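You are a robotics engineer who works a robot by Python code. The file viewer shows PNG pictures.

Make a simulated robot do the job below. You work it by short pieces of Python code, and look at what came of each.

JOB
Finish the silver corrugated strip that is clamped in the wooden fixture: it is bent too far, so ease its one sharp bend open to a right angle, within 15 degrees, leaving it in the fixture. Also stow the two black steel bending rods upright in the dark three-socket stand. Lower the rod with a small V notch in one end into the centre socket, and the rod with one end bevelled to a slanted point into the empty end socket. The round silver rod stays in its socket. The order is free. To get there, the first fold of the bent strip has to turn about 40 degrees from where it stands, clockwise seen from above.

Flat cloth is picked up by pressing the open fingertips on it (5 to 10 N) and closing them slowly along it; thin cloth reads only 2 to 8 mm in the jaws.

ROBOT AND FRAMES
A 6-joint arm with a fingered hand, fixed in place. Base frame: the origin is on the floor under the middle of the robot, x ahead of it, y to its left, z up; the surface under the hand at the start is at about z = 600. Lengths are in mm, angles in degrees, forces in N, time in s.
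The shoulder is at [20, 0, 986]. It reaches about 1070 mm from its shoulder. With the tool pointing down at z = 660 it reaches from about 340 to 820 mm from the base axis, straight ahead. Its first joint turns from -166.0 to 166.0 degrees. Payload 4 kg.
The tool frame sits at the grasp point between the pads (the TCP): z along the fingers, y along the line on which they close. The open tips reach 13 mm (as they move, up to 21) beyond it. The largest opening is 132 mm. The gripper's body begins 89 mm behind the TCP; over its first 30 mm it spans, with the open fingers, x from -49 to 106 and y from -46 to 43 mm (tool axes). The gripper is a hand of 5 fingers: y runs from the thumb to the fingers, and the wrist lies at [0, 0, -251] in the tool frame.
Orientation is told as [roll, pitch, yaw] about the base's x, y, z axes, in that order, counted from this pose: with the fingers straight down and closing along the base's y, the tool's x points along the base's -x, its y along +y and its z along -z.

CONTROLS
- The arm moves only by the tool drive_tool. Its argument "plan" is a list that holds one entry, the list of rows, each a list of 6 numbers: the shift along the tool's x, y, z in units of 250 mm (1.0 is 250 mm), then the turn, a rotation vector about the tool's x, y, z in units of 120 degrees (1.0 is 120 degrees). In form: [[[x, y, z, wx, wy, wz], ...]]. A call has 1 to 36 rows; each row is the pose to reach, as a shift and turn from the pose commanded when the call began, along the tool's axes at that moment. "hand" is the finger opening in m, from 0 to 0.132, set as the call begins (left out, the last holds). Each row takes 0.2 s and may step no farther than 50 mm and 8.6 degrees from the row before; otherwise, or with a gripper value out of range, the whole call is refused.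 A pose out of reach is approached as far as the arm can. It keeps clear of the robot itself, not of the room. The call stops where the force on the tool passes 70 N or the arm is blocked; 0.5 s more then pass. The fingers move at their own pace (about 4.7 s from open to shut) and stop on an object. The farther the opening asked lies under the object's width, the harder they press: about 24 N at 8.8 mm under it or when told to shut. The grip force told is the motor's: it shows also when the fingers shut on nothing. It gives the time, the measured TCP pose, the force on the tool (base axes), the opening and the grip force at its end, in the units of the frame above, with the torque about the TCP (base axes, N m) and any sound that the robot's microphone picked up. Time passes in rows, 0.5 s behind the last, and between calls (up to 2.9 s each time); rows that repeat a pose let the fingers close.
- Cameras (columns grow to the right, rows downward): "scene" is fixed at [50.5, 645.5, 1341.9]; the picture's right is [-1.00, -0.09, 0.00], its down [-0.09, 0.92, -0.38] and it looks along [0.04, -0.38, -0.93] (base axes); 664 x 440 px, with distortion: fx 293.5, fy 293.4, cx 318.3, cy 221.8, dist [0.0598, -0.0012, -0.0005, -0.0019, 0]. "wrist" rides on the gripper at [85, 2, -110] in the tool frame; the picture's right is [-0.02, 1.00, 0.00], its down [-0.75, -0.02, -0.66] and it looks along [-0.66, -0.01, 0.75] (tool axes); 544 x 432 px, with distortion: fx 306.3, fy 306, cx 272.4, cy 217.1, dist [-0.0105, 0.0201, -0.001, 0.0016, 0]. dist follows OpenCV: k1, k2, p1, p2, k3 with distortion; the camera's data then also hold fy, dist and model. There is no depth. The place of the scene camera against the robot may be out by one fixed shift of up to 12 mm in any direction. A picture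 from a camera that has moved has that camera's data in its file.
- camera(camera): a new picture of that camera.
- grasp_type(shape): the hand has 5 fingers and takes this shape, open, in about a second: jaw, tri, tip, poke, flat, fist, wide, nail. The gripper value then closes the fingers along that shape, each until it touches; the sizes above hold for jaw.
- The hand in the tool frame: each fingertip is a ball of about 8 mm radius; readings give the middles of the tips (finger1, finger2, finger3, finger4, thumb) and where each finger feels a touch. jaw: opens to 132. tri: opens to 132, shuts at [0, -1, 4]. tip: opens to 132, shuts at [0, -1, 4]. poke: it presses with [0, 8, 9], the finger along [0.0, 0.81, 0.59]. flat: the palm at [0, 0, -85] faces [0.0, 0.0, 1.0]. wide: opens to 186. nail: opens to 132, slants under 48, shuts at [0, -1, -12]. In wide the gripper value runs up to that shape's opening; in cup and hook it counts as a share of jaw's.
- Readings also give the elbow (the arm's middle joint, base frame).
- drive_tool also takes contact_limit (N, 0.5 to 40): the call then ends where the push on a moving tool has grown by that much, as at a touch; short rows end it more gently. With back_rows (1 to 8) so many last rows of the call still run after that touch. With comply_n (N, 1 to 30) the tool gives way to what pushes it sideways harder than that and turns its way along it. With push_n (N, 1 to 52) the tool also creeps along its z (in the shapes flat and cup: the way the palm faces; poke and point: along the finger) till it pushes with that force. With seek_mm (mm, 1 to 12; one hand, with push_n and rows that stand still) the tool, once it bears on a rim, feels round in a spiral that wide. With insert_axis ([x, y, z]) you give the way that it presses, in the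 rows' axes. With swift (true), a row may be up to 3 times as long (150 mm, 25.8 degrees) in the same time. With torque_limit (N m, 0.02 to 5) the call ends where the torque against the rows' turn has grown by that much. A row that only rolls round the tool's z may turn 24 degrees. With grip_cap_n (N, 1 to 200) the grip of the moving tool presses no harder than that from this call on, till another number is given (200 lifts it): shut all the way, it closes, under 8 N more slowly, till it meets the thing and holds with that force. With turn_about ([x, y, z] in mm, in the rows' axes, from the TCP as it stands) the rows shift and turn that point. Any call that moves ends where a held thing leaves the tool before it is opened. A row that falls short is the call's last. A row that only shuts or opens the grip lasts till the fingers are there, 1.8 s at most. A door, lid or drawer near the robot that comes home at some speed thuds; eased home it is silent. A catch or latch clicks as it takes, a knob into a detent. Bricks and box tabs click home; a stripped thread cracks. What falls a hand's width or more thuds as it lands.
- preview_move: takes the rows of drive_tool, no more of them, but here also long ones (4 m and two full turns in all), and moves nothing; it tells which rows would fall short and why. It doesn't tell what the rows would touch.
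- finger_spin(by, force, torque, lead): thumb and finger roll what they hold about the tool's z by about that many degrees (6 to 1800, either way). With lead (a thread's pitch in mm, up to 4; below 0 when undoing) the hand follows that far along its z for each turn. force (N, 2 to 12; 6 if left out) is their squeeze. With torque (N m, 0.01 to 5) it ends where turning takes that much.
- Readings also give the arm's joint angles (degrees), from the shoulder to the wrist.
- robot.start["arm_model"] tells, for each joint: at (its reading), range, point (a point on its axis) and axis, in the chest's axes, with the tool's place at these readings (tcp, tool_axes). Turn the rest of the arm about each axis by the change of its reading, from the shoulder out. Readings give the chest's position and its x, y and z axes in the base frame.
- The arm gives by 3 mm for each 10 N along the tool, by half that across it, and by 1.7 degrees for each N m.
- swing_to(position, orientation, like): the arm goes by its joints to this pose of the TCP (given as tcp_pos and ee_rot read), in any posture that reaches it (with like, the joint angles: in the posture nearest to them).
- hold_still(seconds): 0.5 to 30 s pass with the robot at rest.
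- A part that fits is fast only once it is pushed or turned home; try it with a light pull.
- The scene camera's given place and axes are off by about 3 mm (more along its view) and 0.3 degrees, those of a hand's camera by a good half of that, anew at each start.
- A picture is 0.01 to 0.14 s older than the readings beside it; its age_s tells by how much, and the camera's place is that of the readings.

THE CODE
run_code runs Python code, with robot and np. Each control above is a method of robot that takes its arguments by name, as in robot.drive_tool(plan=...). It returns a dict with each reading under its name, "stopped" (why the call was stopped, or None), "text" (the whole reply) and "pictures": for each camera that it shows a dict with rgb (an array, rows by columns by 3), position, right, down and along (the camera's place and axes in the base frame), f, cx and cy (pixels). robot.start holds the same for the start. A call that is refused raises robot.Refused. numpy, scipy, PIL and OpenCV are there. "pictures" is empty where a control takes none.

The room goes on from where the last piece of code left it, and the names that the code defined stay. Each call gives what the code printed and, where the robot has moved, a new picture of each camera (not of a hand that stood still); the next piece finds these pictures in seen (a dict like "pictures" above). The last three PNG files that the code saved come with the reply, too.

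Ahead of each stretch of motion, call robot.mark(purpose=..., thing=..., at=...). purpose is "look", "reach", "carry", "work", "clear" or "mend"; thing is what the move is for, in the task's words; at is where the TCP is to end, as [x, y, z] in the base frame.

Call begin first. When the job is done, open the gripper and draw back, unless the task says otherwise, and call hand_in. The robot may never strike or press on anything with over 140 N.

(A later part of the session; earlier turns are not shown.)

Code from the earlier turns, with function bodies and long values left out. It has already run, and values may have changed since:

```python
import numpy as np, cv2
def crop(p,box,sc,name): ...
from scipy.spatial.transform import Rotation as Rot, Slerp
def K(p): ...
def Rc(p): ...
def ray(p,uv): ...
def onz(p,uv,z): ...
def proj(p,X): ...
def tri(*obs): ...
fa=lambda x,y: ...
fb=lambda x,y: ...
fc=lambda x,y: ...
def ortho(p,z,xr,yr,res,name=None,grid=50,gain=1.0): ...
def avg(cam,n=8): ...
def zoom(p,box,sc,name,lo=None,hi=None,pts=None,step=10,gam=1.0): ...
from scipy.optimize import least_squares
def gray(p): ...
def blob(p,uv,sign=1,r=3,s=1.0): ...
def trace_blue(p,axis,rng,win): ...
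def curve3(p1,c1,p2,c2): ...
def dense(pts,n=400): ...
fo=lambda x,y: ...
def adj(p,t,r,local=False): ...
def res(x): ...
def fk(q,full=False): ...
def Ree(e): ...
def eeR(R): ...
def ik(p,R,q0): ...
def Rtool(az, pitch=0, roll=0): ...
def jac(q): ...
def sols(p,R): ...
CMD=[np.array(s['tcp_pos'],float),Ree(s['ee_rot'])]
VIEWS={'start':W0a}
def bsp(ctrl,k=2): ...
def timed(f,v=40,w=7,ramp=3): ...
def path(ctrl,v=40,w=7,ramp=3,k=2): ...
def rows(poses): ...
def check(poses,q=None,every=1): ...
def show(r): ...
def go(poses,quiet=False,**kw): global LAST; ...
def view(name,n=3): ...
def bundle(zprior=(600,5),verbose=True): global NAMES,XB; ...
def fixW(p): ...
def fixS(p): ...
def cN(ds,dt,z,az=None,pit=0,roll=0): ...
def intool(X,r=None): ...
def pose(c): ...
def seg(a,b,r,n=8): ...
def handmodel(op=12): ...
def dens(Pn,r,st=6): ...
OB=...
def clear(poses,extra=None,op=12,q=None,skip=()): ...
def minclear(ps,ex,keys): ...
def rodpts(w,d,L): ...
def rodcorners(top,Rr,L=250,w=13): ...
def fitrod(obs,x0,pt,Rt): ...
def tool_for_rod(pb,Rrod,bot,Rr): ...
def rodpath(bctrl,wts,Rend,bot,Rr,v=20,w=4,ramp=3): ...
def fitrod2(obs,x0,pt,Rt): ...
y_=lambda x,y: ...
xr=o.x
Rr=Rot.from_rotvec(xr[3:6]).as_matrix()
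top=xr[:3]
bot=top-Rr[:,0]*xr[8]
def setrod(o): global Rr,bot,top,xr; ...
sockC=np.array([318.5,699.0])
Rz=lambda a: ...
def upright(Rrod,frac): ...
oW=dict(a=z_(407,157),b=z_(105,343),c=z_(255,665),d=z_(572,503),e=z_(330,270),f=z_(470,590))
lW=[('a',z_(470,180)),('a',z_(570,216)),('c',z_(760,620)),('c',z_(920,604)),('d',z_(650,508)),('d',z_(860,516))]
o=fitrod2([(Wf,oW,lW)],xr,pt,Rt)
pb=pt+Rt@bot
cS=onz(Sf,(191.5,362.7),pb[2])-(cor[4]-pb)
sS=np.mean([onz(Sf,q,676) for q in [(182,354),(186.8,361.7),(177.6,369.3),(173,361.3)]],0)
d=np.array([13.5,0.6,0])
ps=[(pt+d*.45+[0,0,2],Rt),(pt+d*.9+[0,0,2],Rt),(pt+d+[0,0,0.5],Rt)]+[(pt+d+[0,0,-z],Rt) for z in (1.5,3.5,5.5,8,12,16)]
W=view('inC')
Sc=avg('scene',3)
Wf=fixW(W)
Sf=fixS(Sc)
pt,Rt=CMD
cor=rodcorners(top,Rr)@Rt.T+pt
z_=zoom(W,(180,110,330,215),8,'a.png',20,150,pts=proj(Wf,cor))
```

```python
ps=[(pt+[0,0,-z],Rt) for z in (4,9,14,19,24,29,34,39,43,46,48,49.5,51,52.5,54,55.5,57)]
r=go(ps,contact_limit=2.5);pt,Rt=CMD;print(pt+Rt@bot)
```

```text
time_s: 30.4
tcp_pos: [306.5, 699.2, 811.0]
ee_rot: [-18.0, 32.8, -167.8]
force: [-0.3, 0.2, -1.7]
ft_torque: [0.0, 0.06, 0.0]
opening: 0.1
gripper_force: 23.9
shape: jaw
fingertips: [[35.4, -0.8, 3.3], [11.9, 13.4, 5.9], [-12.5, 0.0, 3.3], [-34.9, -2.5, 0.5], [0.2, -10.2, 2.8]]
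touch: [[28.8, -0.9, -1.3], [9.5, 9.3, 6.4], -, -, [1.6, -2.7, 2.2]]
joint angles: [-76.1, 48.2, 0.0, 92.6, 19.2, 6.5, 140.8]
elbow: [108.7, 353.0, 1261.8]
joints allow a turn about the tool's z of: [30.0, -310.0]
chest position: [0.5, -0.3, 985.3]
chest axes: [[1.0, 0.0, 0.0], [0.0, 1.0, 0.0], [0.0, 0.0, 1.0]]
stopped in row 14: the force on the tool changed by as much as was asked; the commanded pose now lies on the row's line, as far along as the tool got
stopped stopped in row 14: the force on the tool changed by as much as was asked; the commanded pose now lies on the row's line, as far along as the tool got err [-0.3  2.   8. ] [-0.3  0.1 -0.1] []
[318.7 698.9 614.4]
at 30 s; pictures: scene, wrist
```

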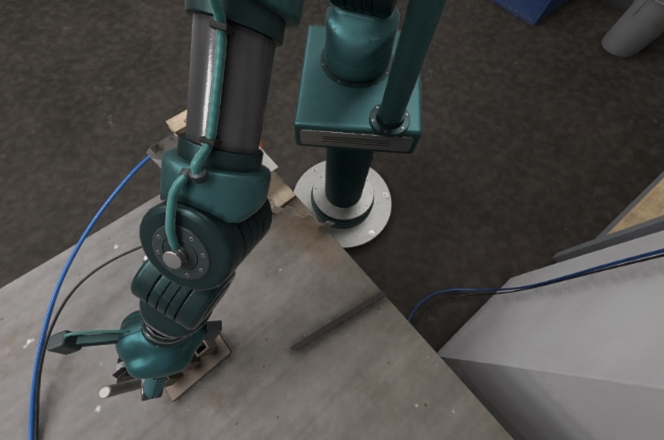

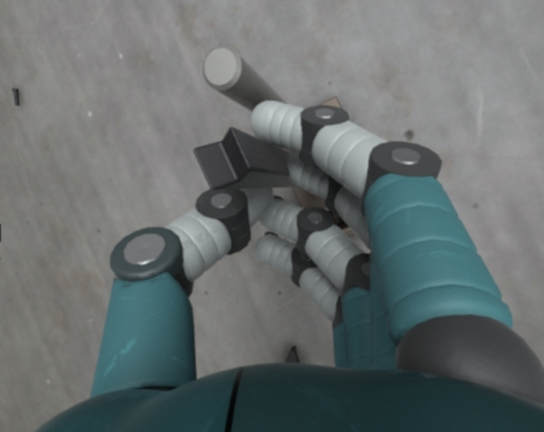

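```python
def angs(R):
    # inverse of Rtool
    def f(a): return Rot.from_matrix(Rtool(*a).T@R).as_rotvec()
    return least_squares(f,[30,20,0]).x
robot.mark(purpose='clear',thing='rod with a small V notch',at=(pt-Rt[:,2]*80).tolist())
r=go([(pt,Rt)],hand=0.045)
Sc=avg('scene',2);Sf=fixS(Sc)
e=[onz(Sf,np.array(q)-[.8,1],613) for q in [(381.5,290.5),(385,294.5),(289.5,347.7),(296.5,349.3)]];print(e)
A2=(e[0]+e[1])/2;u2=((e[2]-e[0])/np.linalg.norm(e[2]-e[0])+(e[3]-e[1])/np.linalg.norm(e[3]-e[1]));u2/=np.linalg.norm(u2);az2=np.degrees(np.arctan2(u2[1],u2[0]));print(A2,az2,np.linalg.norm(e[2]-e[0]))
a0=angs(Rt);G2=A2+u2*132
cP=np.r_[G2-Rtool(az2,-20)[:,2]*110,az2,-20,0]
ctrl=[np.r_[pt,a0],np.r_[pt-Rt[:,2]*90,a0],np.r_[130,640,860,az2-3,-5,a0[2]*.25],cP]
ps=path(ctrl,v=38,w=6.5)
OB['notch']=dens([np.r_[sockC,670],np.r_[sockC,858]],8)
clear(ps,op=45);print(a0)
```

```text
time_s: 32.3
tcp_pos: [306.6, 699.2, 811.0]
ee_rot: [-18.0, 32.8, -167.8]
force: [-0.4, 0.4, 0.1]
mean force: [-0.02, -0.11, -0.21]
ft_torque: [0.01, 0.03, -0.04]
opening: 44.0
gripper_force: 0.0
shape: jaw
fingertips: [[34.6, 30.9, 4.5], [10.9, 30.6, 5.5], [-12.4, 30.5, 5.4], [-35.0, 29.7, 5.1], [-0.1, -32.5, 3.1]]
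joint angles: [-76.1, 48.2, 0.0, 92.6, 19.2, 6.5, 140.8]
elbow: [105.3, 353.4, 1257.8]
joints allow a turn about the tool's z of: [30.0, -310.0]
chest position: [0.5, -0.3, 985.3]
chest axes: [[1.0, 0.0, 0.0], [0.0, 1.0, 0.0], [0.0, 0.0, 1.0]]
stopped None err [0.1 0.  0. ] [0. 0. 0.] []
[array([-87.1, 512.9, 613. ]), array([-95.4, 521.5, 613. ]), array([115.1, 657.4, 613. ]), array([ 99.3, 659.2, 613. ])]
[-91.2 517.2 613. ] 35.410239037831 248.47102263800758
0 [303. 696. 817.] [-76.  47.  93.  19.   7. 141.] dq1 e0.0  hand:notch 9 arm:notch 161
1 [294. 689. 831.] [-77.  45.  95.  19.   8. 141.] dq2 e0.0  hand:notch 15 arm:notch 179
2 [275. 676. 851.] [-78.  42.  97.  18.  11. 141.] dq3 e0.0  hand:notch 23 arm:notch 208
3 [248. 664. 868.] [-78.  39.  98.  15.  16. 141.] dq6 e0.0  hand:notch 42 arm:notch 235
4 [224. 656. 873.] [-78.  37.  97.  11.  23. 140.] dq6 e0.0  hand:notch 60 arm:fixture 242
5 [203. 652. 872.] [-77.  37.  95.   6.  29. 140.] dq6 e0.0  hand:notch 76 arm:fixture 242
6 [184. 649. 868.] [-77.  38.  93.   2.  35. 140.] dq6 e0.0  hand:notch 91 arm:fixture 241
7 [164. 645. 858.] [-77.  40.  91.  -2.  40. 141.] dq5 e0.0  hand:notch 109 arm:fixture 239
8 [142. 640. 841.] [-77.  42.  88.  -6.  45. 142.] dq5 e0.0  hand:notch 112 arm:notch 227
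9 [118. 635. 819.] [-77.  45.  86. -11.  48. 144.] dq5 e0.0  hand:notch 104 arm:notch 209
10 [ 96. 629. 792.] [-77.  49.  85. -15.  51. 146.] dq4 e0.0  hand:notch 106 arm:notch 191
11 [ 76. 624. 764.] [-78.  53.  83. -19.  53. 148.] dq4 e0.0  hand:notch 119 arm:notch 175
12 [ 60. 619. 738.] [-78.  56.  81. -21.  53. 150.] dq3 e0.0  hand:table 113 arm:notch 164
13 [ 51. 617. 722.] [-79.  58.  80. -23.  54. 151.] dq2 e0.0  hand:table 96 arm:notch 159
14 [ 47. 615. 716.] [-79.  59.  80. -24.  54. 151.] dq1 e0.0  hand:table 90 arm:notch 157
[12.2 32.8 18. ]
at 32 s; pictures: scene, wrist
```

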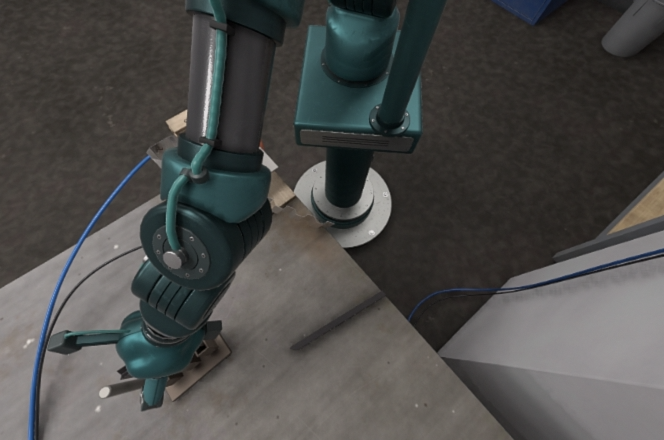

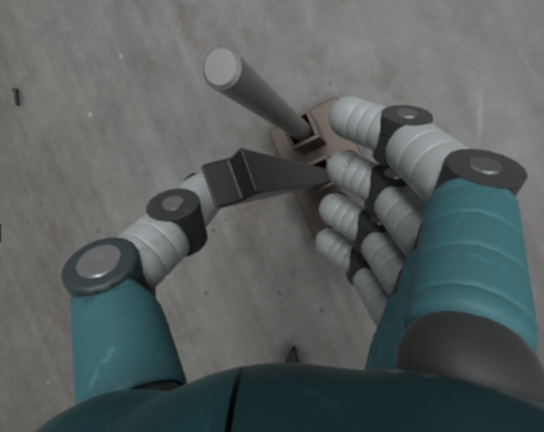

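```python
W=view('relC')
cQ=np.r_[pt-Rt[:,2]*75+[-8,-3,0],a0+[2,-4,-2]]
ps=path([np.r_[pt,a0],np.r_[pt-Rt[:,2]*45,a0],cQ],v=32,w=6,ramp=2)
clear(ps,op=60)
r=go(ps,hand=0.075,quiet=True)
robot.mark(purpose='reach',thing='rod with one end bevelled',at=G2.tolist())
r=robot.grasp_type(shape='tip');LAST=r;show(r);W=view('backC')
```

```text
0 [303. 696. 817.] [-76.  47.  93.  19.   7. 141.] dq1 e0.0  hand:notch 16 arm:notch 161
1 [294. 688. 833.] [-77.  45.  95.  19.   8. 141.] dq2 e0.0  hand:notch 23 arm:notch 181
2 [281. 677. 851.] [-77.  42.  97.  19.  10. 141.] dq3 e0.0  hand:notch 30 arm:notch 205
3 [270. 669. 866.] [-78.  40.  98.  18.  13. 141.] dq3 e0.0  hand:notch 39 arm:notch 224
4 [266. 665. 871.] [-78.  39.  98.  18.  14. 141.] dq1 e0.0  hand:notch 43 arm:notch 231
stopped None err [ 0.8 -2.1 -2. ] [ 0.2 -0.2 -0. ] []
time_s: 34.6
tcp_pos: [266.8, 663.4, 868.6]
ee_rot: [-16.2, 29.0, -165.9]
force: [0.2, 0.1, 0.3]
ft_torque: [-0.01, 0.0, -0.03]
opening: 130.6
gripper_force: 0.0
shape: tip
fingertips: [[34.9, 100.4, -11.1], [12.1, 72.7, 5.1], [-11.8, 73.6, 5.5], [-35.5, 98.7, -7.9], [0.1, -72.8, 4.5]]
joint angles: [-77.6, 39.0, 0.0, 98.7, 17.4, 13.1, 140.8]
elbow: [87.4, 309.0, 1314.0]
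chest position: [0.5, -0.3, 985.3]
chest axes: [[1.0, 0.0, 0.0], [0.0, 1.0, 0.0], [0.0, 0.0, 1.0]]
at 35 s; pictures: scene, wrist
```

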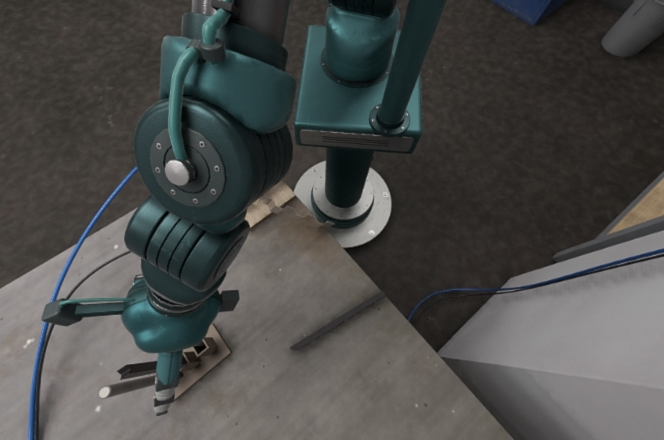

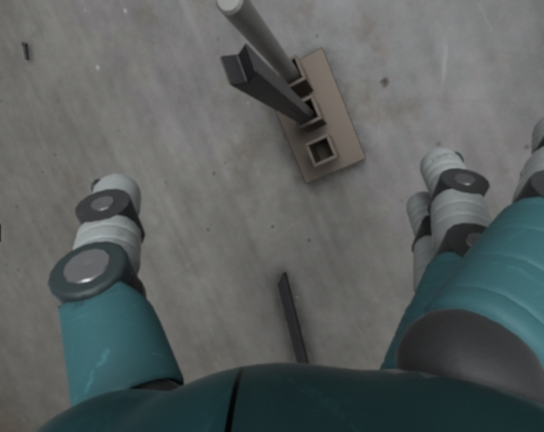

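```python
Wb=fixW(VIEWS['backC'])
zE=zoom(VIEWS['backC'],(285,85,375,190),10,'a.png',10,150)
G2=A2+u2*123
cP=np.r_[G2-Rtool(az2,-8)[:,2]*70,az2,-8,0]
ps=path([cQ,np.r_[130,630,850,az2-4,5,5],np.r_[G2-Rtool(az2,-8)[:,2]*130,az2,-8,0],cP],v=30,w=5)
clear(ps,op=100)
r=go(ps,hand=0.036);W=view('aboveB')
```

```text
0 [261. 664. 870.] [-78.  39.  98.  17.  15. 141.] dq2 e0.0  hand:notch 60 arm:notch 233
1 [248. 661. 868.] [-78.  38.  98.  15.  17. 140.] dq2 e0.0  hand:notch 64 arm:notch 237
2 [227. 655. 864.] [-78.  38.  98.  12.  21. 140.] dq4 e0.0  hand:notch 73 arm:fixture 241
3 [203. 649. 859.] [-79.  38.  97.   9.  25. 140.] dq4 e0.0  hand:notch 88 arm:fixture 242
4 [179. 643. 852.] [-79.  38.  97.   7.  29. 139.] dq4 e0.0  hand:notch 105 arm:fixture 242
5 [154. 636. 843.] [-80.  39.  96.   4.  33. 140.] dq4 e0.0  hand:notch 125 arm:fixture 242
6 [129. 629. 832.] [-81.  40.  95.   1.  37. 140.] dq4 e0.0  hand:notch 134 arm:fixture 241
7 [103. 622. 817.] [-82.  42.  95.  -1.  39. 141.] dq3 e0.0  hand:notch 139 arm:fixture 240
8 [ 80. 616. 799.] [-83.  43.  94.  -3.  41. 142.] dq2 e0.0  hand:notch 146 arm:fixture 239
9 [ 61. 610. 778.] [-84.  46.  94.  -5.  41. 143.] dq2 e0.0  hand:notch 157 arm:fixture 238
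10 [ 43. 604. 754.] [-85.  48.  94.  -6.  41. 144.] dq2 e0.0  hand:table 135 arm:notch 236
11 [ 29. 600. 728.] [-86.  50.  94.  -7.  40. 145.] dq3 e0.0  hand:table 108 arm:notch 233
12 [ 21. 596. 704.] [-86.  53.  94.  -8.  38. 145.] dq2 e0.0  hand:table 84 arm:notch 230
13 [ 18. 595. 688.] [-87.  54.  94.  -8.  37. 146.] dq1 e0.0  hand:table 68 arm:notch 228
14 [ 17. 594. 682.] [-87.  55.  94.  -8.  36. 146.] dq1 e0.0  hand:table 62 arm:notch 227
time_s: 38.0
tcp_pos: [16.6, 592.0, 679.4]
ee_rot: [-0.2, -8.1, -144.6]
force: [-0.3, -0.9, 0.3]
ft_torque: [0.01, -0.02, 0.03]
opening: 36.4
gripper_force: 0.0
shape: tip
fingertips: [[35.6, 101.5, -10.8], [11.8, 25.9, 4.9], [-12.4, 25.1, 5.1], [-35.8, 102.8, -12.6], [1.0, -27.9, 3.5]]
joint angles: [-86.6, 54.9, 0.0, 94.3, -7.7, 35.4, 145.4]
elbow: [44.0, 397.1, 1212.9]
joints allow a turn about the tool's z of: [20.0, -310.0]
chest position: [0.5, -0.3, 985.3]
chest axes: [[1.0, 0.0, 0.0], [0.0, 1.0, 0.0], [0.0, 0.0, 1.0]]
stopped None err [-0.4 -2.1 -2.9] [ 0.1  0.2 -0. ] []
at 38 s; pictures: scene, wrist, a.png
```

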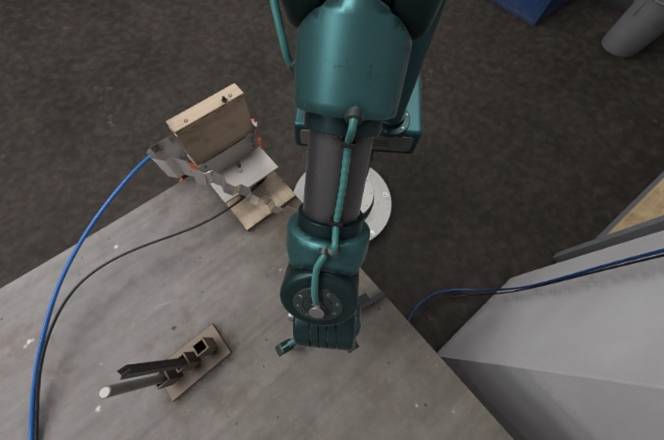

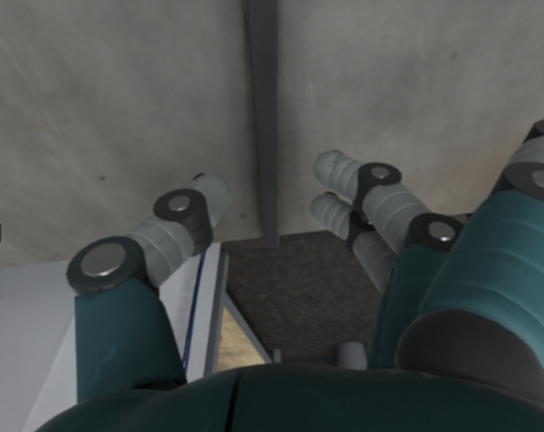

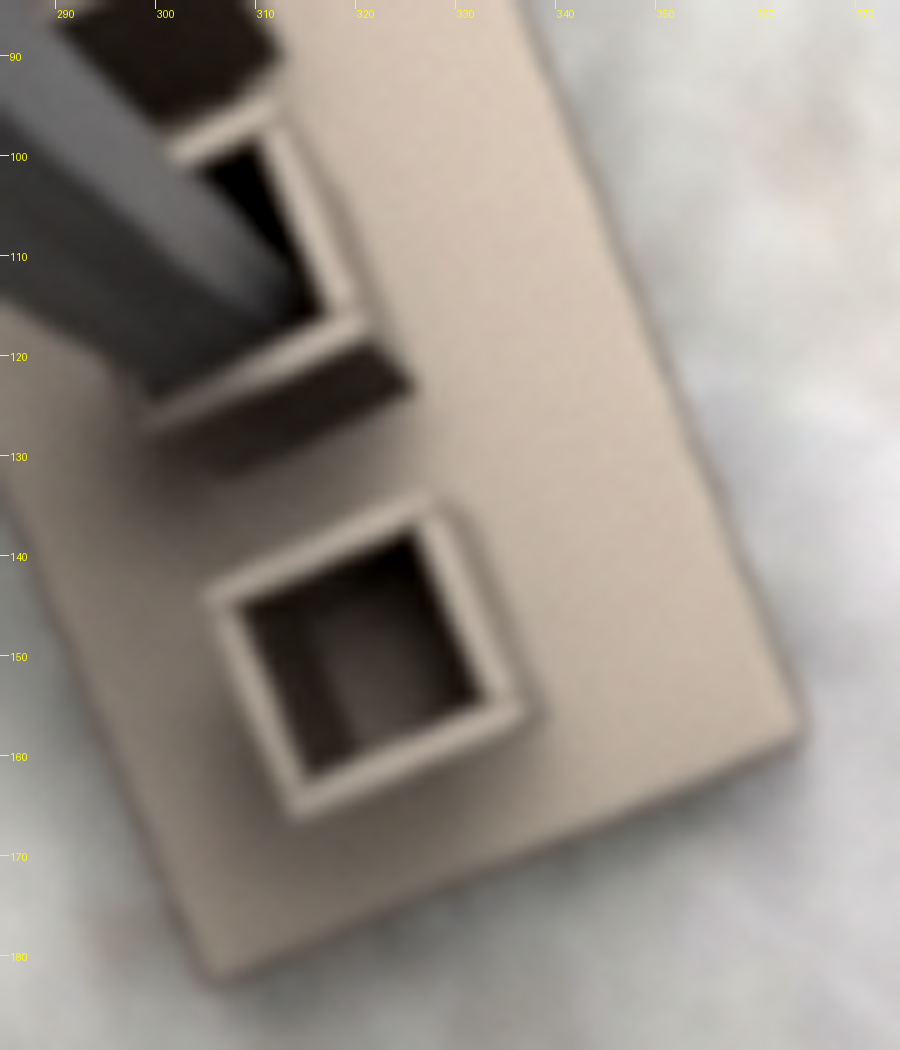

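```python
CMD[0]=CMD[0]+np.array([0,-2,-2.3])
cE=[zE(*q) for q in [(414,530),(484,703),(304,785),(233,607)]]
cS_=[(192.5,346.2),(201.3,339),(206,346.5),(197.3,353.7)]
for a,b in zip(cE,cS_): print(onz(Wb,a,676),tri((Wb,a),(Sf,b)))
sockE=np.mean([onz(Wb,a,676) for a in cE],0)[:2];print(sockE)
Wf=fixW(W)
zB=zoom(W,(220,0,310,260),4,'a.png',20,130)
zoom(VIEWS['backC'],(260,260,330,370),10,'b.png',10,130)
g=gray(W)
for v in (5,60,120,180,235):
    l=np.gradient(g[v]);print(v,np.round(g[v,238:285]).astype(int).tolist())
```

```text
[303.9 668.5 676. ] (array([304.2, 670.4, 667.5]), [1.0, 1.0])
[290.6 655.1 676. ] (array([290.4, 656.3, 667.3]), [0.6, 0.6])
[276.3 669.  676. ] (array([276. , 669.6, 671.8]), [0.1, 0.1])
[290.4 682.9 676. ] (array([290.2, 683.8, 670.2]), [0.0, 0.0])
[290.3 668.9]
5 [71, 67, 62, 57, 51, 48, 47, 49, 48, 43, 43, 49, 50, 50, 49, 50, 49, 49, 49, 49, 49, 49, 51, 49, 49, 50, 49, 49, 49, 49, 49, 49, 49, 48, 49, 49, 51, 51, 51, 59, 68, 71, 74, 76, 80, 83, 85]
60 [77, 75, 74, 71, 68, 65, 61, 56, 52, 49, 47, 44, 41, 39, 42, 46, 47, 47, 47, 47, 46, 46, 45, 46, 45, 45, 46, 45, 45, 45, 44, 45, 45, 45, 44, 45, 46, 47, 48, 55, 62, 67, 70, 73, 75, 78, 81]
120 [73, 72, 72, 71, 71, 69, 67, 64, 61, 57, 55, 51, 49, 48, 47, 45, 41, 38, 41, 43, 45, 45, 45, 45, 45, 46, 45, 46, 46, 46, 45, 46, 46, 46, 46, 46, 47, 48, 49, 53, 61, 64, 64, 65, 65, 66, 68]
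180 [69, 68, 68, 66, 65, 64, 62, 62, 61, 61, 58, 57, 54, 52, 49, 46, 43, 39, 38, 37, 36, 35, 37, 41, 42, 42, 41, 42, 42, 42, 42, 43, 42, 43, 43, 43, 43, 44, 46, 50, 57, 58, 58, 59, 61, 64, 65]
235 [77, 78, 77, 77, 74, 73, 72, 72, 72, 72, 71, 71, 71, 71, 72, 72, 73, 73, 71, 70, 67, 63, 59, 58, 54, 45, 42, 44, 45, 46, 45, 46, 45, 46, 46, 46, 47, 46, 49, 54, 58, 55, 52, 52, 51, 51, 50]
at 38 s; pictures: a.png, b.png
```

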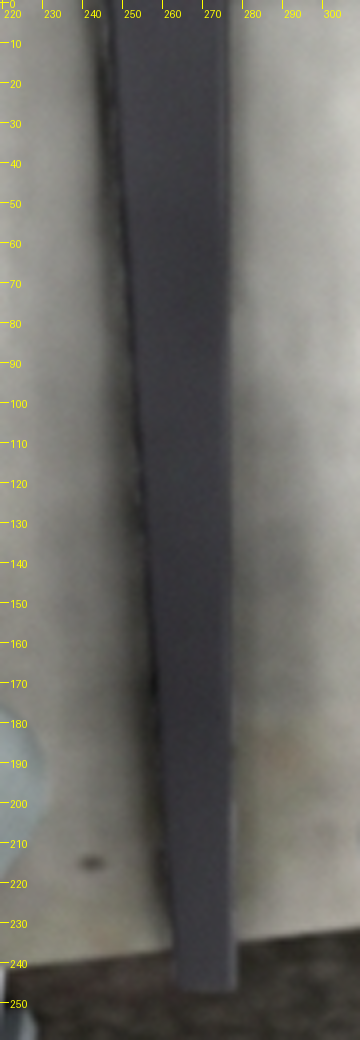

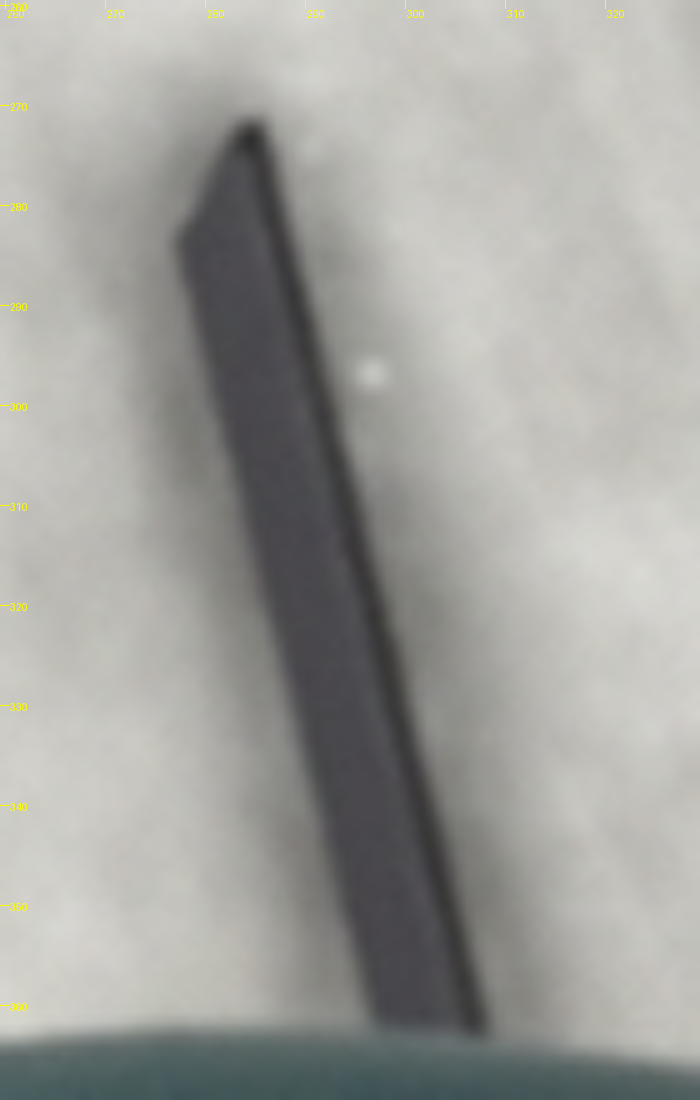

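```python
e=[onz(Wf,q,613.5) for q in [(247.3,5),(277.3,5),(263.8,247.3),(278.7,247)]];print(e,np.linalg.norm(e[0]-e[1]),np.linalg.norm(e[2]-e[3]))
A2=(e[2]+e[3])/2;u2=(e[0]+e[1])/2-A2;u2/=np.linalg.norm(u2);az2n=np.degrees(np.arctan2(u2[1],u2[0]));t2=np.array([-u2[1],u2[0],0])
print(A2,az2n,[((onz(Wb,q,613.5)-A2)@u2,(onz(Wb,q,613.5)-A2)@t2) for q in [(283.3,272),(276.8,283.5)]])
G2=A2+u2*122-t2*0.9
print(G2)
def cB2(z,pit=-8): return np.r_[G2[:2]+u2[:2]*0.7,z,az2n,pit,0]
c_now=np.r_[CMD[0],az2,-8,0]
ps=path([c_now,cB2(645),cB2(621)],v=20,w=4,ramp=2.5)
r=go(ps,quiet=True)
r=go([pose(cB2(z)) for z in (619,617.3,616,615,614.2,613.5,612.8)],contact_limit=3);W=view('atB')
```

```text
[array([ 59.3, 633.6, 613.5]), array([ 66.8, 622.4, 613.5]), array([-95.2, 524.5, 613.5]), array([-87.1, 513.5, 613.5])] 13.52753943055247 13.695906567383709
[-91.2 519.  613.5] 35.246230481324055 [(np.float64(253.14597074257105), np.float64(-7.59279348526334)), (np.float64(237.98746394986102), np.float64(5.675259228801017))]
[  9.  588.7 613.5]
stopped None err [0.5 0.4 1.2] [0.1 0.2 0.1] []
time_s: 41.2
tcp_pos: [10.4, 589.8, 616.1]
ee_rot: [-0.2, -8.0, -144.7]
force: [-0.5, -0.3, 1.6]
ft_torque: [-0.02, -0.06, 0.02]
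opening: 36.9
gripper_force: 0.0
shape: tip
fingertips: [[35.6, 101.5, -10.8], [11.8, 25.9, 4.9], [-12.4, 25.1, 5.1], [-35.8, 102.8, -12.6], [1.0, -27.9, 3.5]]
touch: [-, [16.7, 25.3, 13.7], -, -, -]
joint angles: [-87.3, 61.3, 0.0, 92.9, -7.3, 30.4, 145.4]
elbow: [41.2, 419.6, 1168.5]
joints allow a turn about the tool's z of: [20.0, -310.0]
chest position: [0.5, -0.3, 985.3]
chest axes: [[1.0, 0.0, 0.0], [0.0, 1.0, 0.0], [0.0, 0.0, 1.0]]
stopped in row 5: the force on the tool changed by as much as was asked; the commanded pose now lies on the row's line, as far along as the tool got
stopped stopped in row 5: the force on the tool changed by as much as was asked; the commanded pose now lies on the row's line, as far along as the tool got err [0.9 0.7 3.3] [0.2 0.1 0. ] []
at 41 s; pictures: scene, wrist
```

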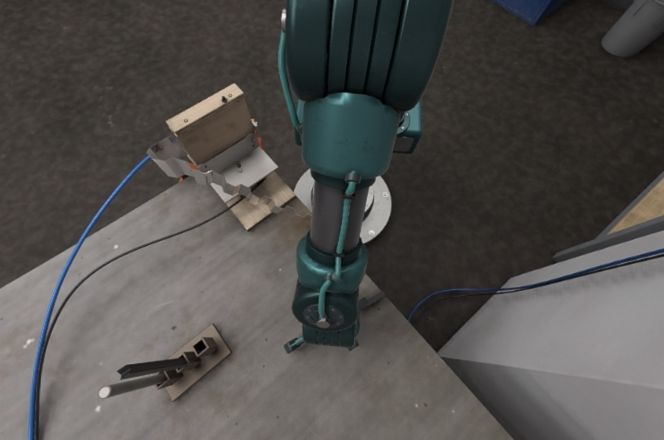

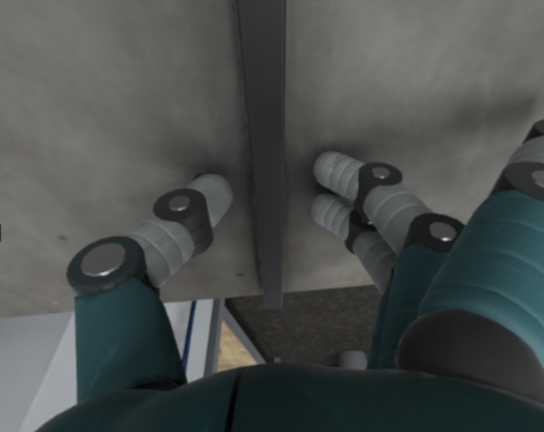

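```python
CMD[:]=pose(cB2(615.3))
cG=np.r_[G2[:2]+u2[:2]*1.0,614.0,az2n,-6,-3.5]
c_=cB2(615.3)
ps=[pose(c_+(cG-c_)*t) for t in (.1,.35,.65,.9,1)]
r=go(ps,hand=0.0,grip_cap_n=18);W=view('gripB')
```

```text
time_s: 42.6
tcp_pos: [9.8, 590.8, 616.2]
ee_rot: [3.5, -5.7, -144.7]
force: [-0.1, 0.2, 0.3]
ft_torque: [0.02, 0.01, 0.0]
opening: 13.9
gripper_force: 0.1
shape: tip
fingertips: [[35.2, 100.7, -9.8], [11.5, 13.5, 4.5], [-12.2, 14.5, 4.8], [-35.8, 102.8, -12.6], [0.1, -18.2, 3.5]]
touch: [-, [11.0, 5.9, 5.2], -, -, [3.1, -13.3, 8.1]]
joint angles: [-89.4, 61.7, 0.0, 91.2, -3.1, 33.2, 145.5]
elbow: [22.8, 419.2, 1167.8]
joints allow a turn about the tool's z of: [20.0, -310.0]
chest position: [0.5, -0.3, 985.3]
chest axes: [[1.0, 0.0, 0.0], [0.0, 1.0, 0.0], [0.0, 0.0, 1.0]]
stopped None err [0.  1.5 2.2] [ 0.2 -0.2  0.1] []
at 43 s; pictures: scene, wrist
```

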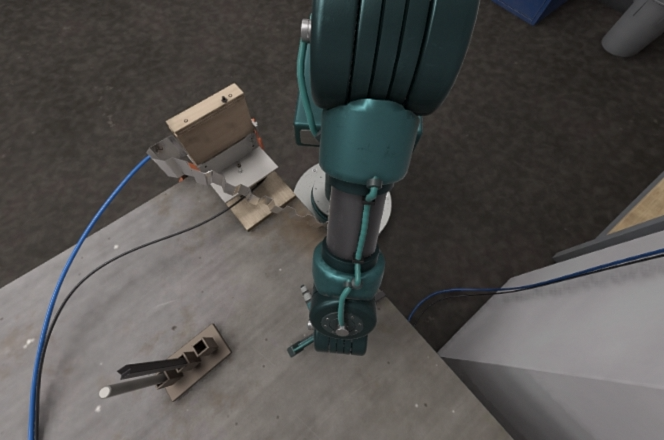

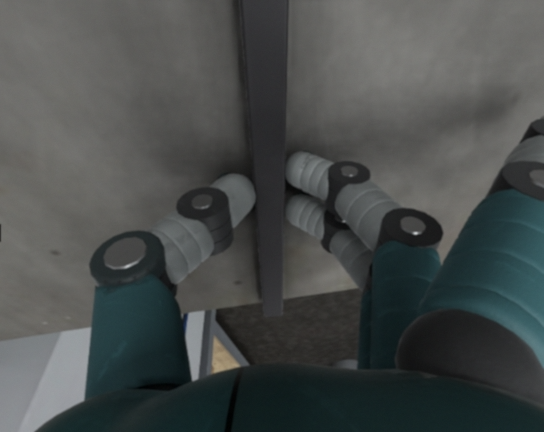

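```python
CMD[0]=CMD[0]+np.array([0,1,1.5]);cG=np.r_[CMD[0]-[0,0,1.7],cG[3:]]
r=go([pose(cG),pose(cG)]);W=view('gripB')
R=Ree(r['ee_rot']);print([(np.array(r['tcp_pos'])+R@np.array(c))[2].round(1) for c in r['fingertips']])
zoom(W,(200,100,360,330),5,'a.png',10,150)
```

```text
time_s: 43.5
tcp_pos: [9.1, 591.8, 616.7]
ee_rot: [3.4, -5.8, -144.7]
force: [-1.0, 0.3, 3.9]
ft_torque: [0.04, 0.03, 0.0]
opening: 12.6
gripper_force: 17.9
shape: tip
fingertips: [[35.9, 90.3, -1.4], [12.2, 11.2, 4.7], [-11.9, 11.2, 3.4], [-34.7, 91.4, -3.1], [-0.8, -15.4, 1.8]]
touch: [-, [11.8, 6.5, 3.9], [-11.7, 5.6, 4.6], -, [0.9, -9.6, 4.5]]
joint angles: [-89.4, 61.8, 0.0, 91.2, -3.1, 33.1, 145.5]
elbow: [22.8, 419.2, 1167.8]
joints allow a turn about the tool's z of: [20.0, -310.0]
chest position: [0.5, -0.3, 985.3]
chest axes: [[1.0, 0.0, 0.0], [0.0, 1.0, 0.0], [0.0, 0.0, 1.0]]
stopped None err [-0.7  1.5  2.9] [ 0.2 -0.1  0. ] []
[np.float64(619.8), np.float64(611.5), np.float64(615.2), np.float64(628.7), np.float64(614.1)]
at 43 s; pictures: scene, wrist, a.png
```

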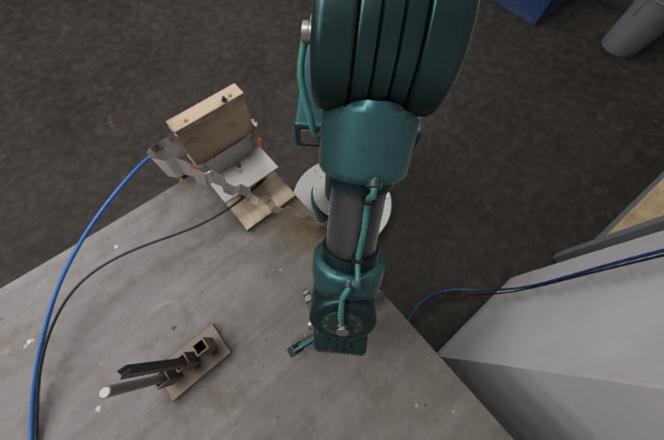

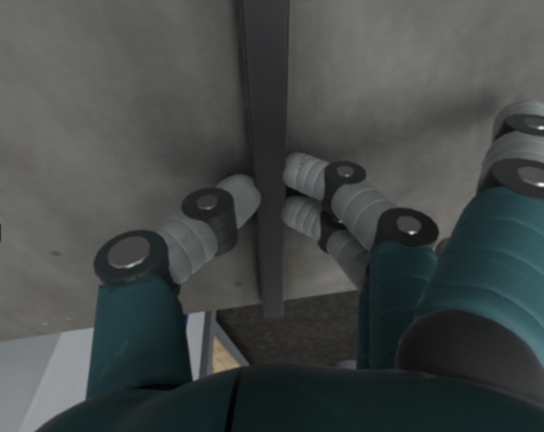

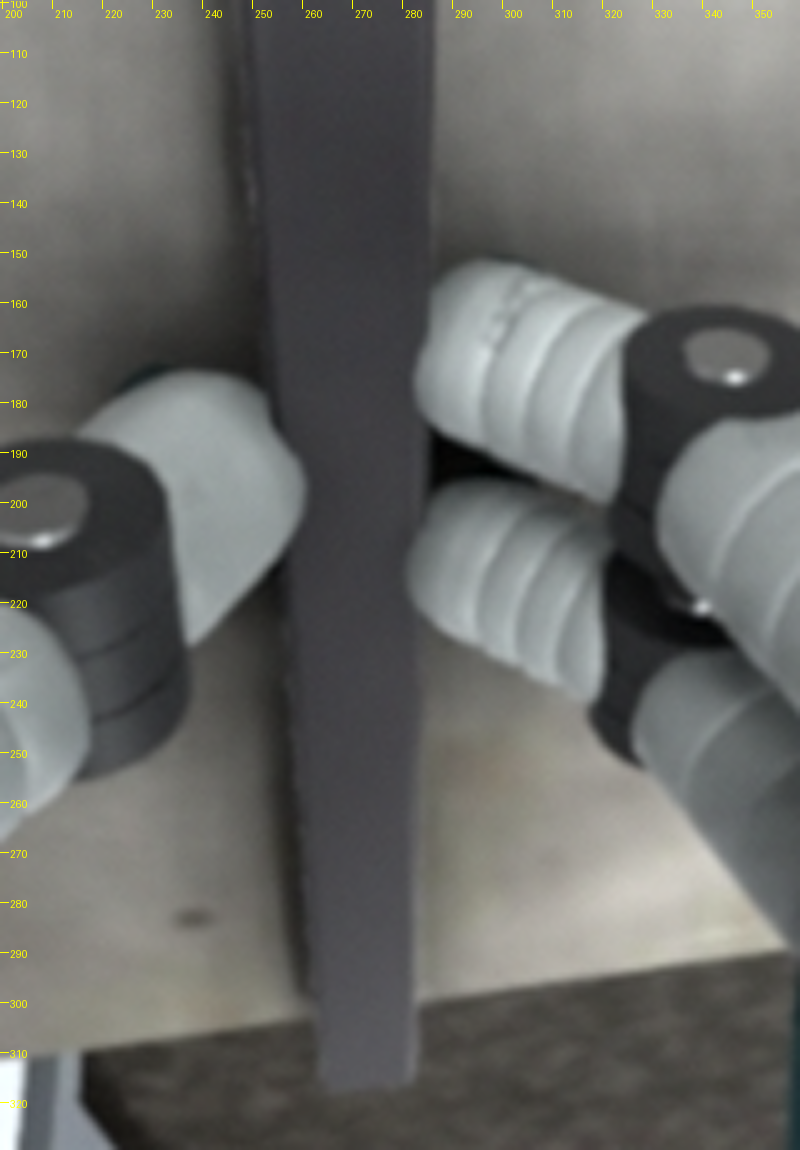

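```python
robot.mark(purpose='mend',thing='rod with one end bevelled',at=[9,591,614])
p0=CMD[0].copy()
r=go([(p0+[0,0,-z],CMD[1]) for z in (0,1.2,2.4,3.0)],hand=0.018)
R=Ree(r['ee_rot']);print([(np.array(r['tcp_pos'])+R@np.array(c))[2].round(1) for c in r['fingertips']])
```

```text
time_s: 45.4
tcp_pos: [9.2, 592.3, 615.0]
ee_rot: [3.2, -5.5, -144.7]
force: [-1.5, -2.7, 7.9]
ft_torque: [0.07, -0.03, 0.03]
opening: 18.0
gripper_force: 0.0
shape: tip
fingertips: [[34.3, 82.9, 2.1], [12.3, 13.8, 4.7], [-12.1, 14.0, 4.7], [-35.4, 84.9, 1.2], [1.0, -17.7, 0.8]]
touch: [-, [15.5, 12.2, 14.2], -, -, [5.4, -18.0, 12.7]]
joint angles: [-89.4, 61.9, 0.0, 91.1, -3.1, 33.0, 145.4]
elbow: [22.1, 420.1, 1164.9]
joints allow a turn about the tool's z of: [20.0, -310.0]
chest position: [0.5, -0.4, 985.3]
chest axes: [[1.0, 0.0, 0.0], [0.0, 1.0, 0.0001], [0.0, -0.0001, 1.0]]
stopped None err [-0.6  2.   4.2] [ 0.5 -0.2  0. ] []
[np.float64(614.2), np.float64(609.9), np.float64(612.3), np.float64(621.9), np.float64(613.1)]
at 45 s; pictures: scene, wrist
```

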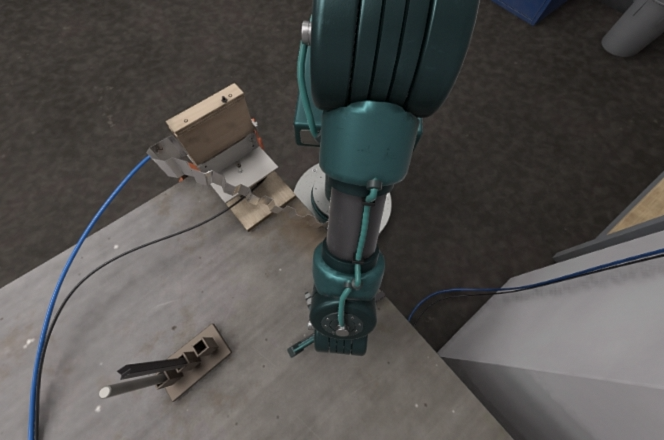

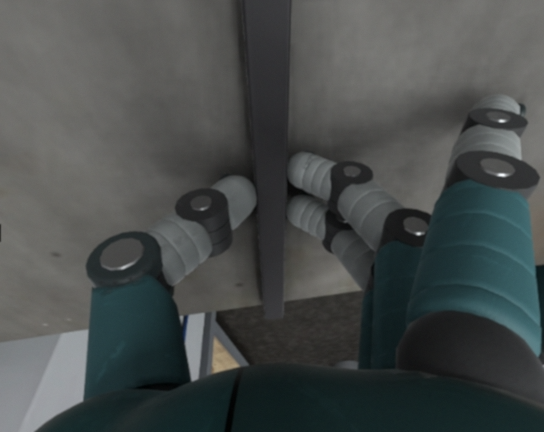

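```python
p0=CMD[0].copy()
r=go([(p0+[0,0,.4],CMD[1])]*4,hand=0.0,grip_cap_n=18)
R=Ree(r['ee_rot']);print([(np.array(r['tcp_pos'])+R@np.array(c))[2].round(1) for c in r['fingertips']])
W=view('gripB');zoom(W,(200,100,360,330),5,'a.png',10,150)
```

```text
time_s: 47.3
tcp_pos: [9.1, 592.8, 615.0]
ee_rot: [3.2, -5.5, -144.7]
force: [-1.8, 0.1, 9.0]
mean force: [-0.73, -0.5, 8.86]
ft_torque: [0.01, 0.01, 0.01]
opening: 13.6
gripper_force: 18.2
shape: tip
fingertips: [[35.3, 78.6, 3.3], [12.2, 9.9, 5.5], [-12.5, 9.5, 5.0], [-35.4, 80.4, 3.3], [1.0, -17.7, 0.8]]
touch: [-, [12.7, 5.8, 7.1], [-11.0, 3.7, 3.3], -, [1.8, -11.6, 4.8]]
joint angles: [-89.4, 61.9, 0.0, 91.0, -3.1, 33.1, 145.4]
elbow: [22.1, 420.1, 1164.9]
joints allow a turn about the tool's z of: [20.0, -310.0]
chest position: [0.5, -0.4, 985.3]
chest axes: [[1.0, 0.0, 0.0], [0.0, 1.0, 0.0001], [0.0, -0.0001, 1.0]]
stopped None err [-0.7  2.5  3.8] [ 0.5 -0.2  0. ] []
[np.float64(612.7), np.float64(608.9), np.float64(611.8), np.float64(619.6), np.float64(613.1)]
at 47 s; pictures: scene, wrist, a.png
```

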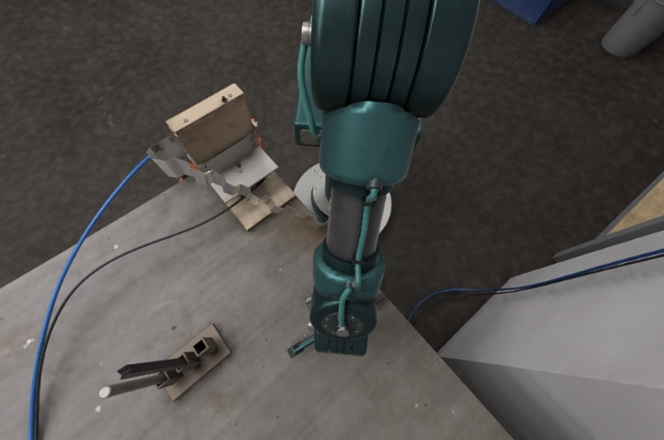

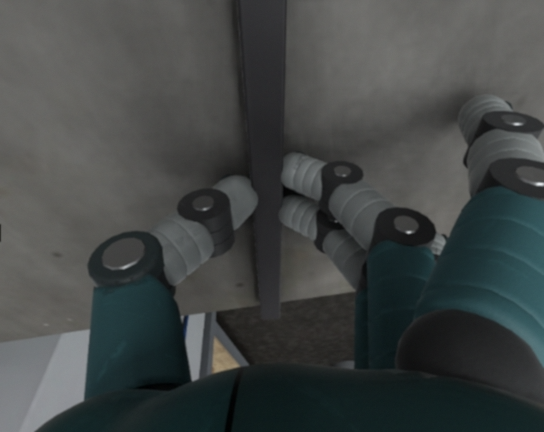

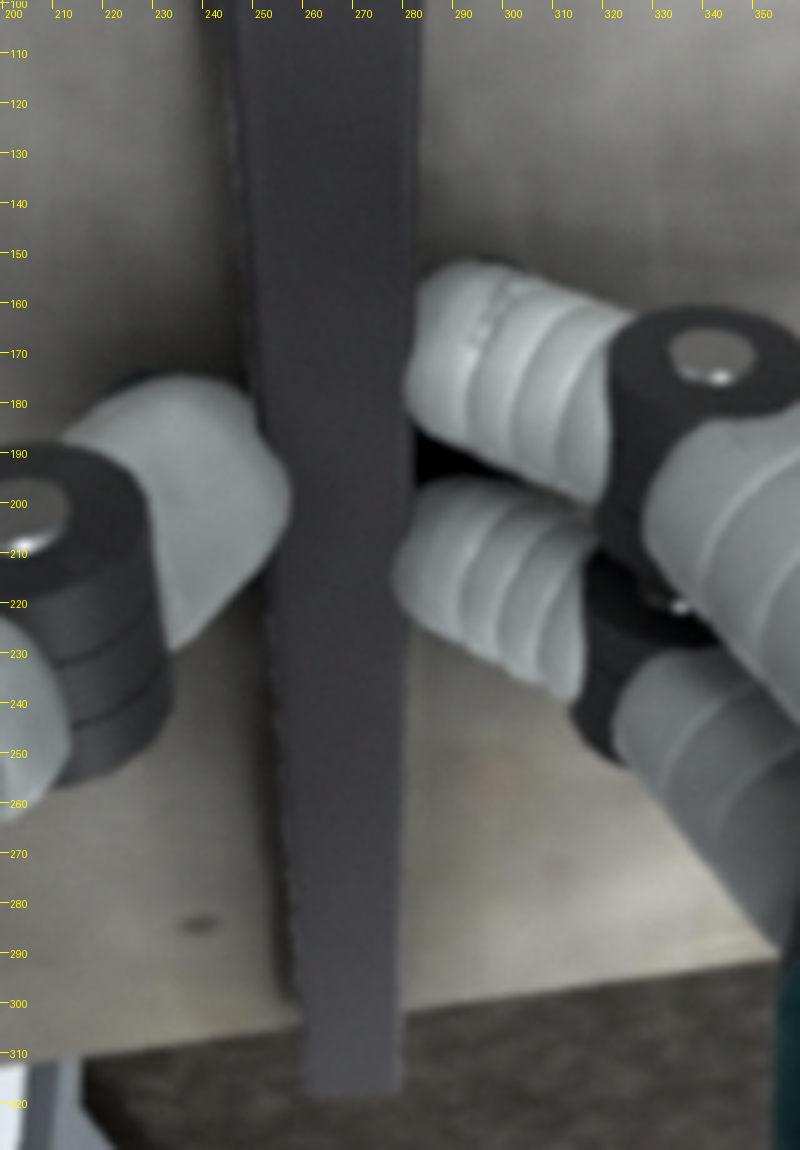

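```python
CMD[0]=np.array([9.3,592.0,612.3]);cG=np.r_[CMD[0],cG[3:]]
robot.mark(purpose='carry',thing='rod with one end bevelled',at=[285,664,738])
cL=cG+np.r_[u2[:2]*14,22,0,0,0]
ps=path([cG,cG+[0,0,13,0,0,0],cL],v=10,ramp=2.5)
r=go(ps);W=view('liftB');zoom(W,(200,100,360,330),5,'a.png',10,150)
```

```text
time_s: 48.7
tcp_pos: [21.2, 599.0, 632.7]
ee_rot: [3.5, -5.7, -144.7]
force: [0.8, 1.3, -3.6]
ft_torque: [0.01, -0.05, 0.02]
opening: 12.4
gripper_force: 17.5
shape: tip
fingertips: [[35.0, 78.2, 3.5], [12.2, 9.9, 5.5], [-12.5, 9.5, 5.0], [-34.7, 78.1, 3.3], [-0.6, -17.1, 1.8]]
touch: [-, [12.4, 3.9, 3.7], [-11.0, 4.4, 4.5], -, [-0.5, -10.2, 2.4]]
joint angles: [-88.4, 60.6, 0.0, 90.0, -3.0, 35.6, 144.5]
elbow: [32.9, 417.4, 1175.9]
joints allow a turn about the tool's z of: [20.0, -310.0]
chest position: [0.5, -0.3, 985.3]
chest axes: [[1.0, 0.0, 0.0], [0.0, 1.0, 0.0], [0.0, 0.0, 1.0]]
stopped None err [ 0.5 -1.1 -1.6] [ 0.2 -0.2  0.1] []
at 49 s; pictures: scene, wrist, a.png
```

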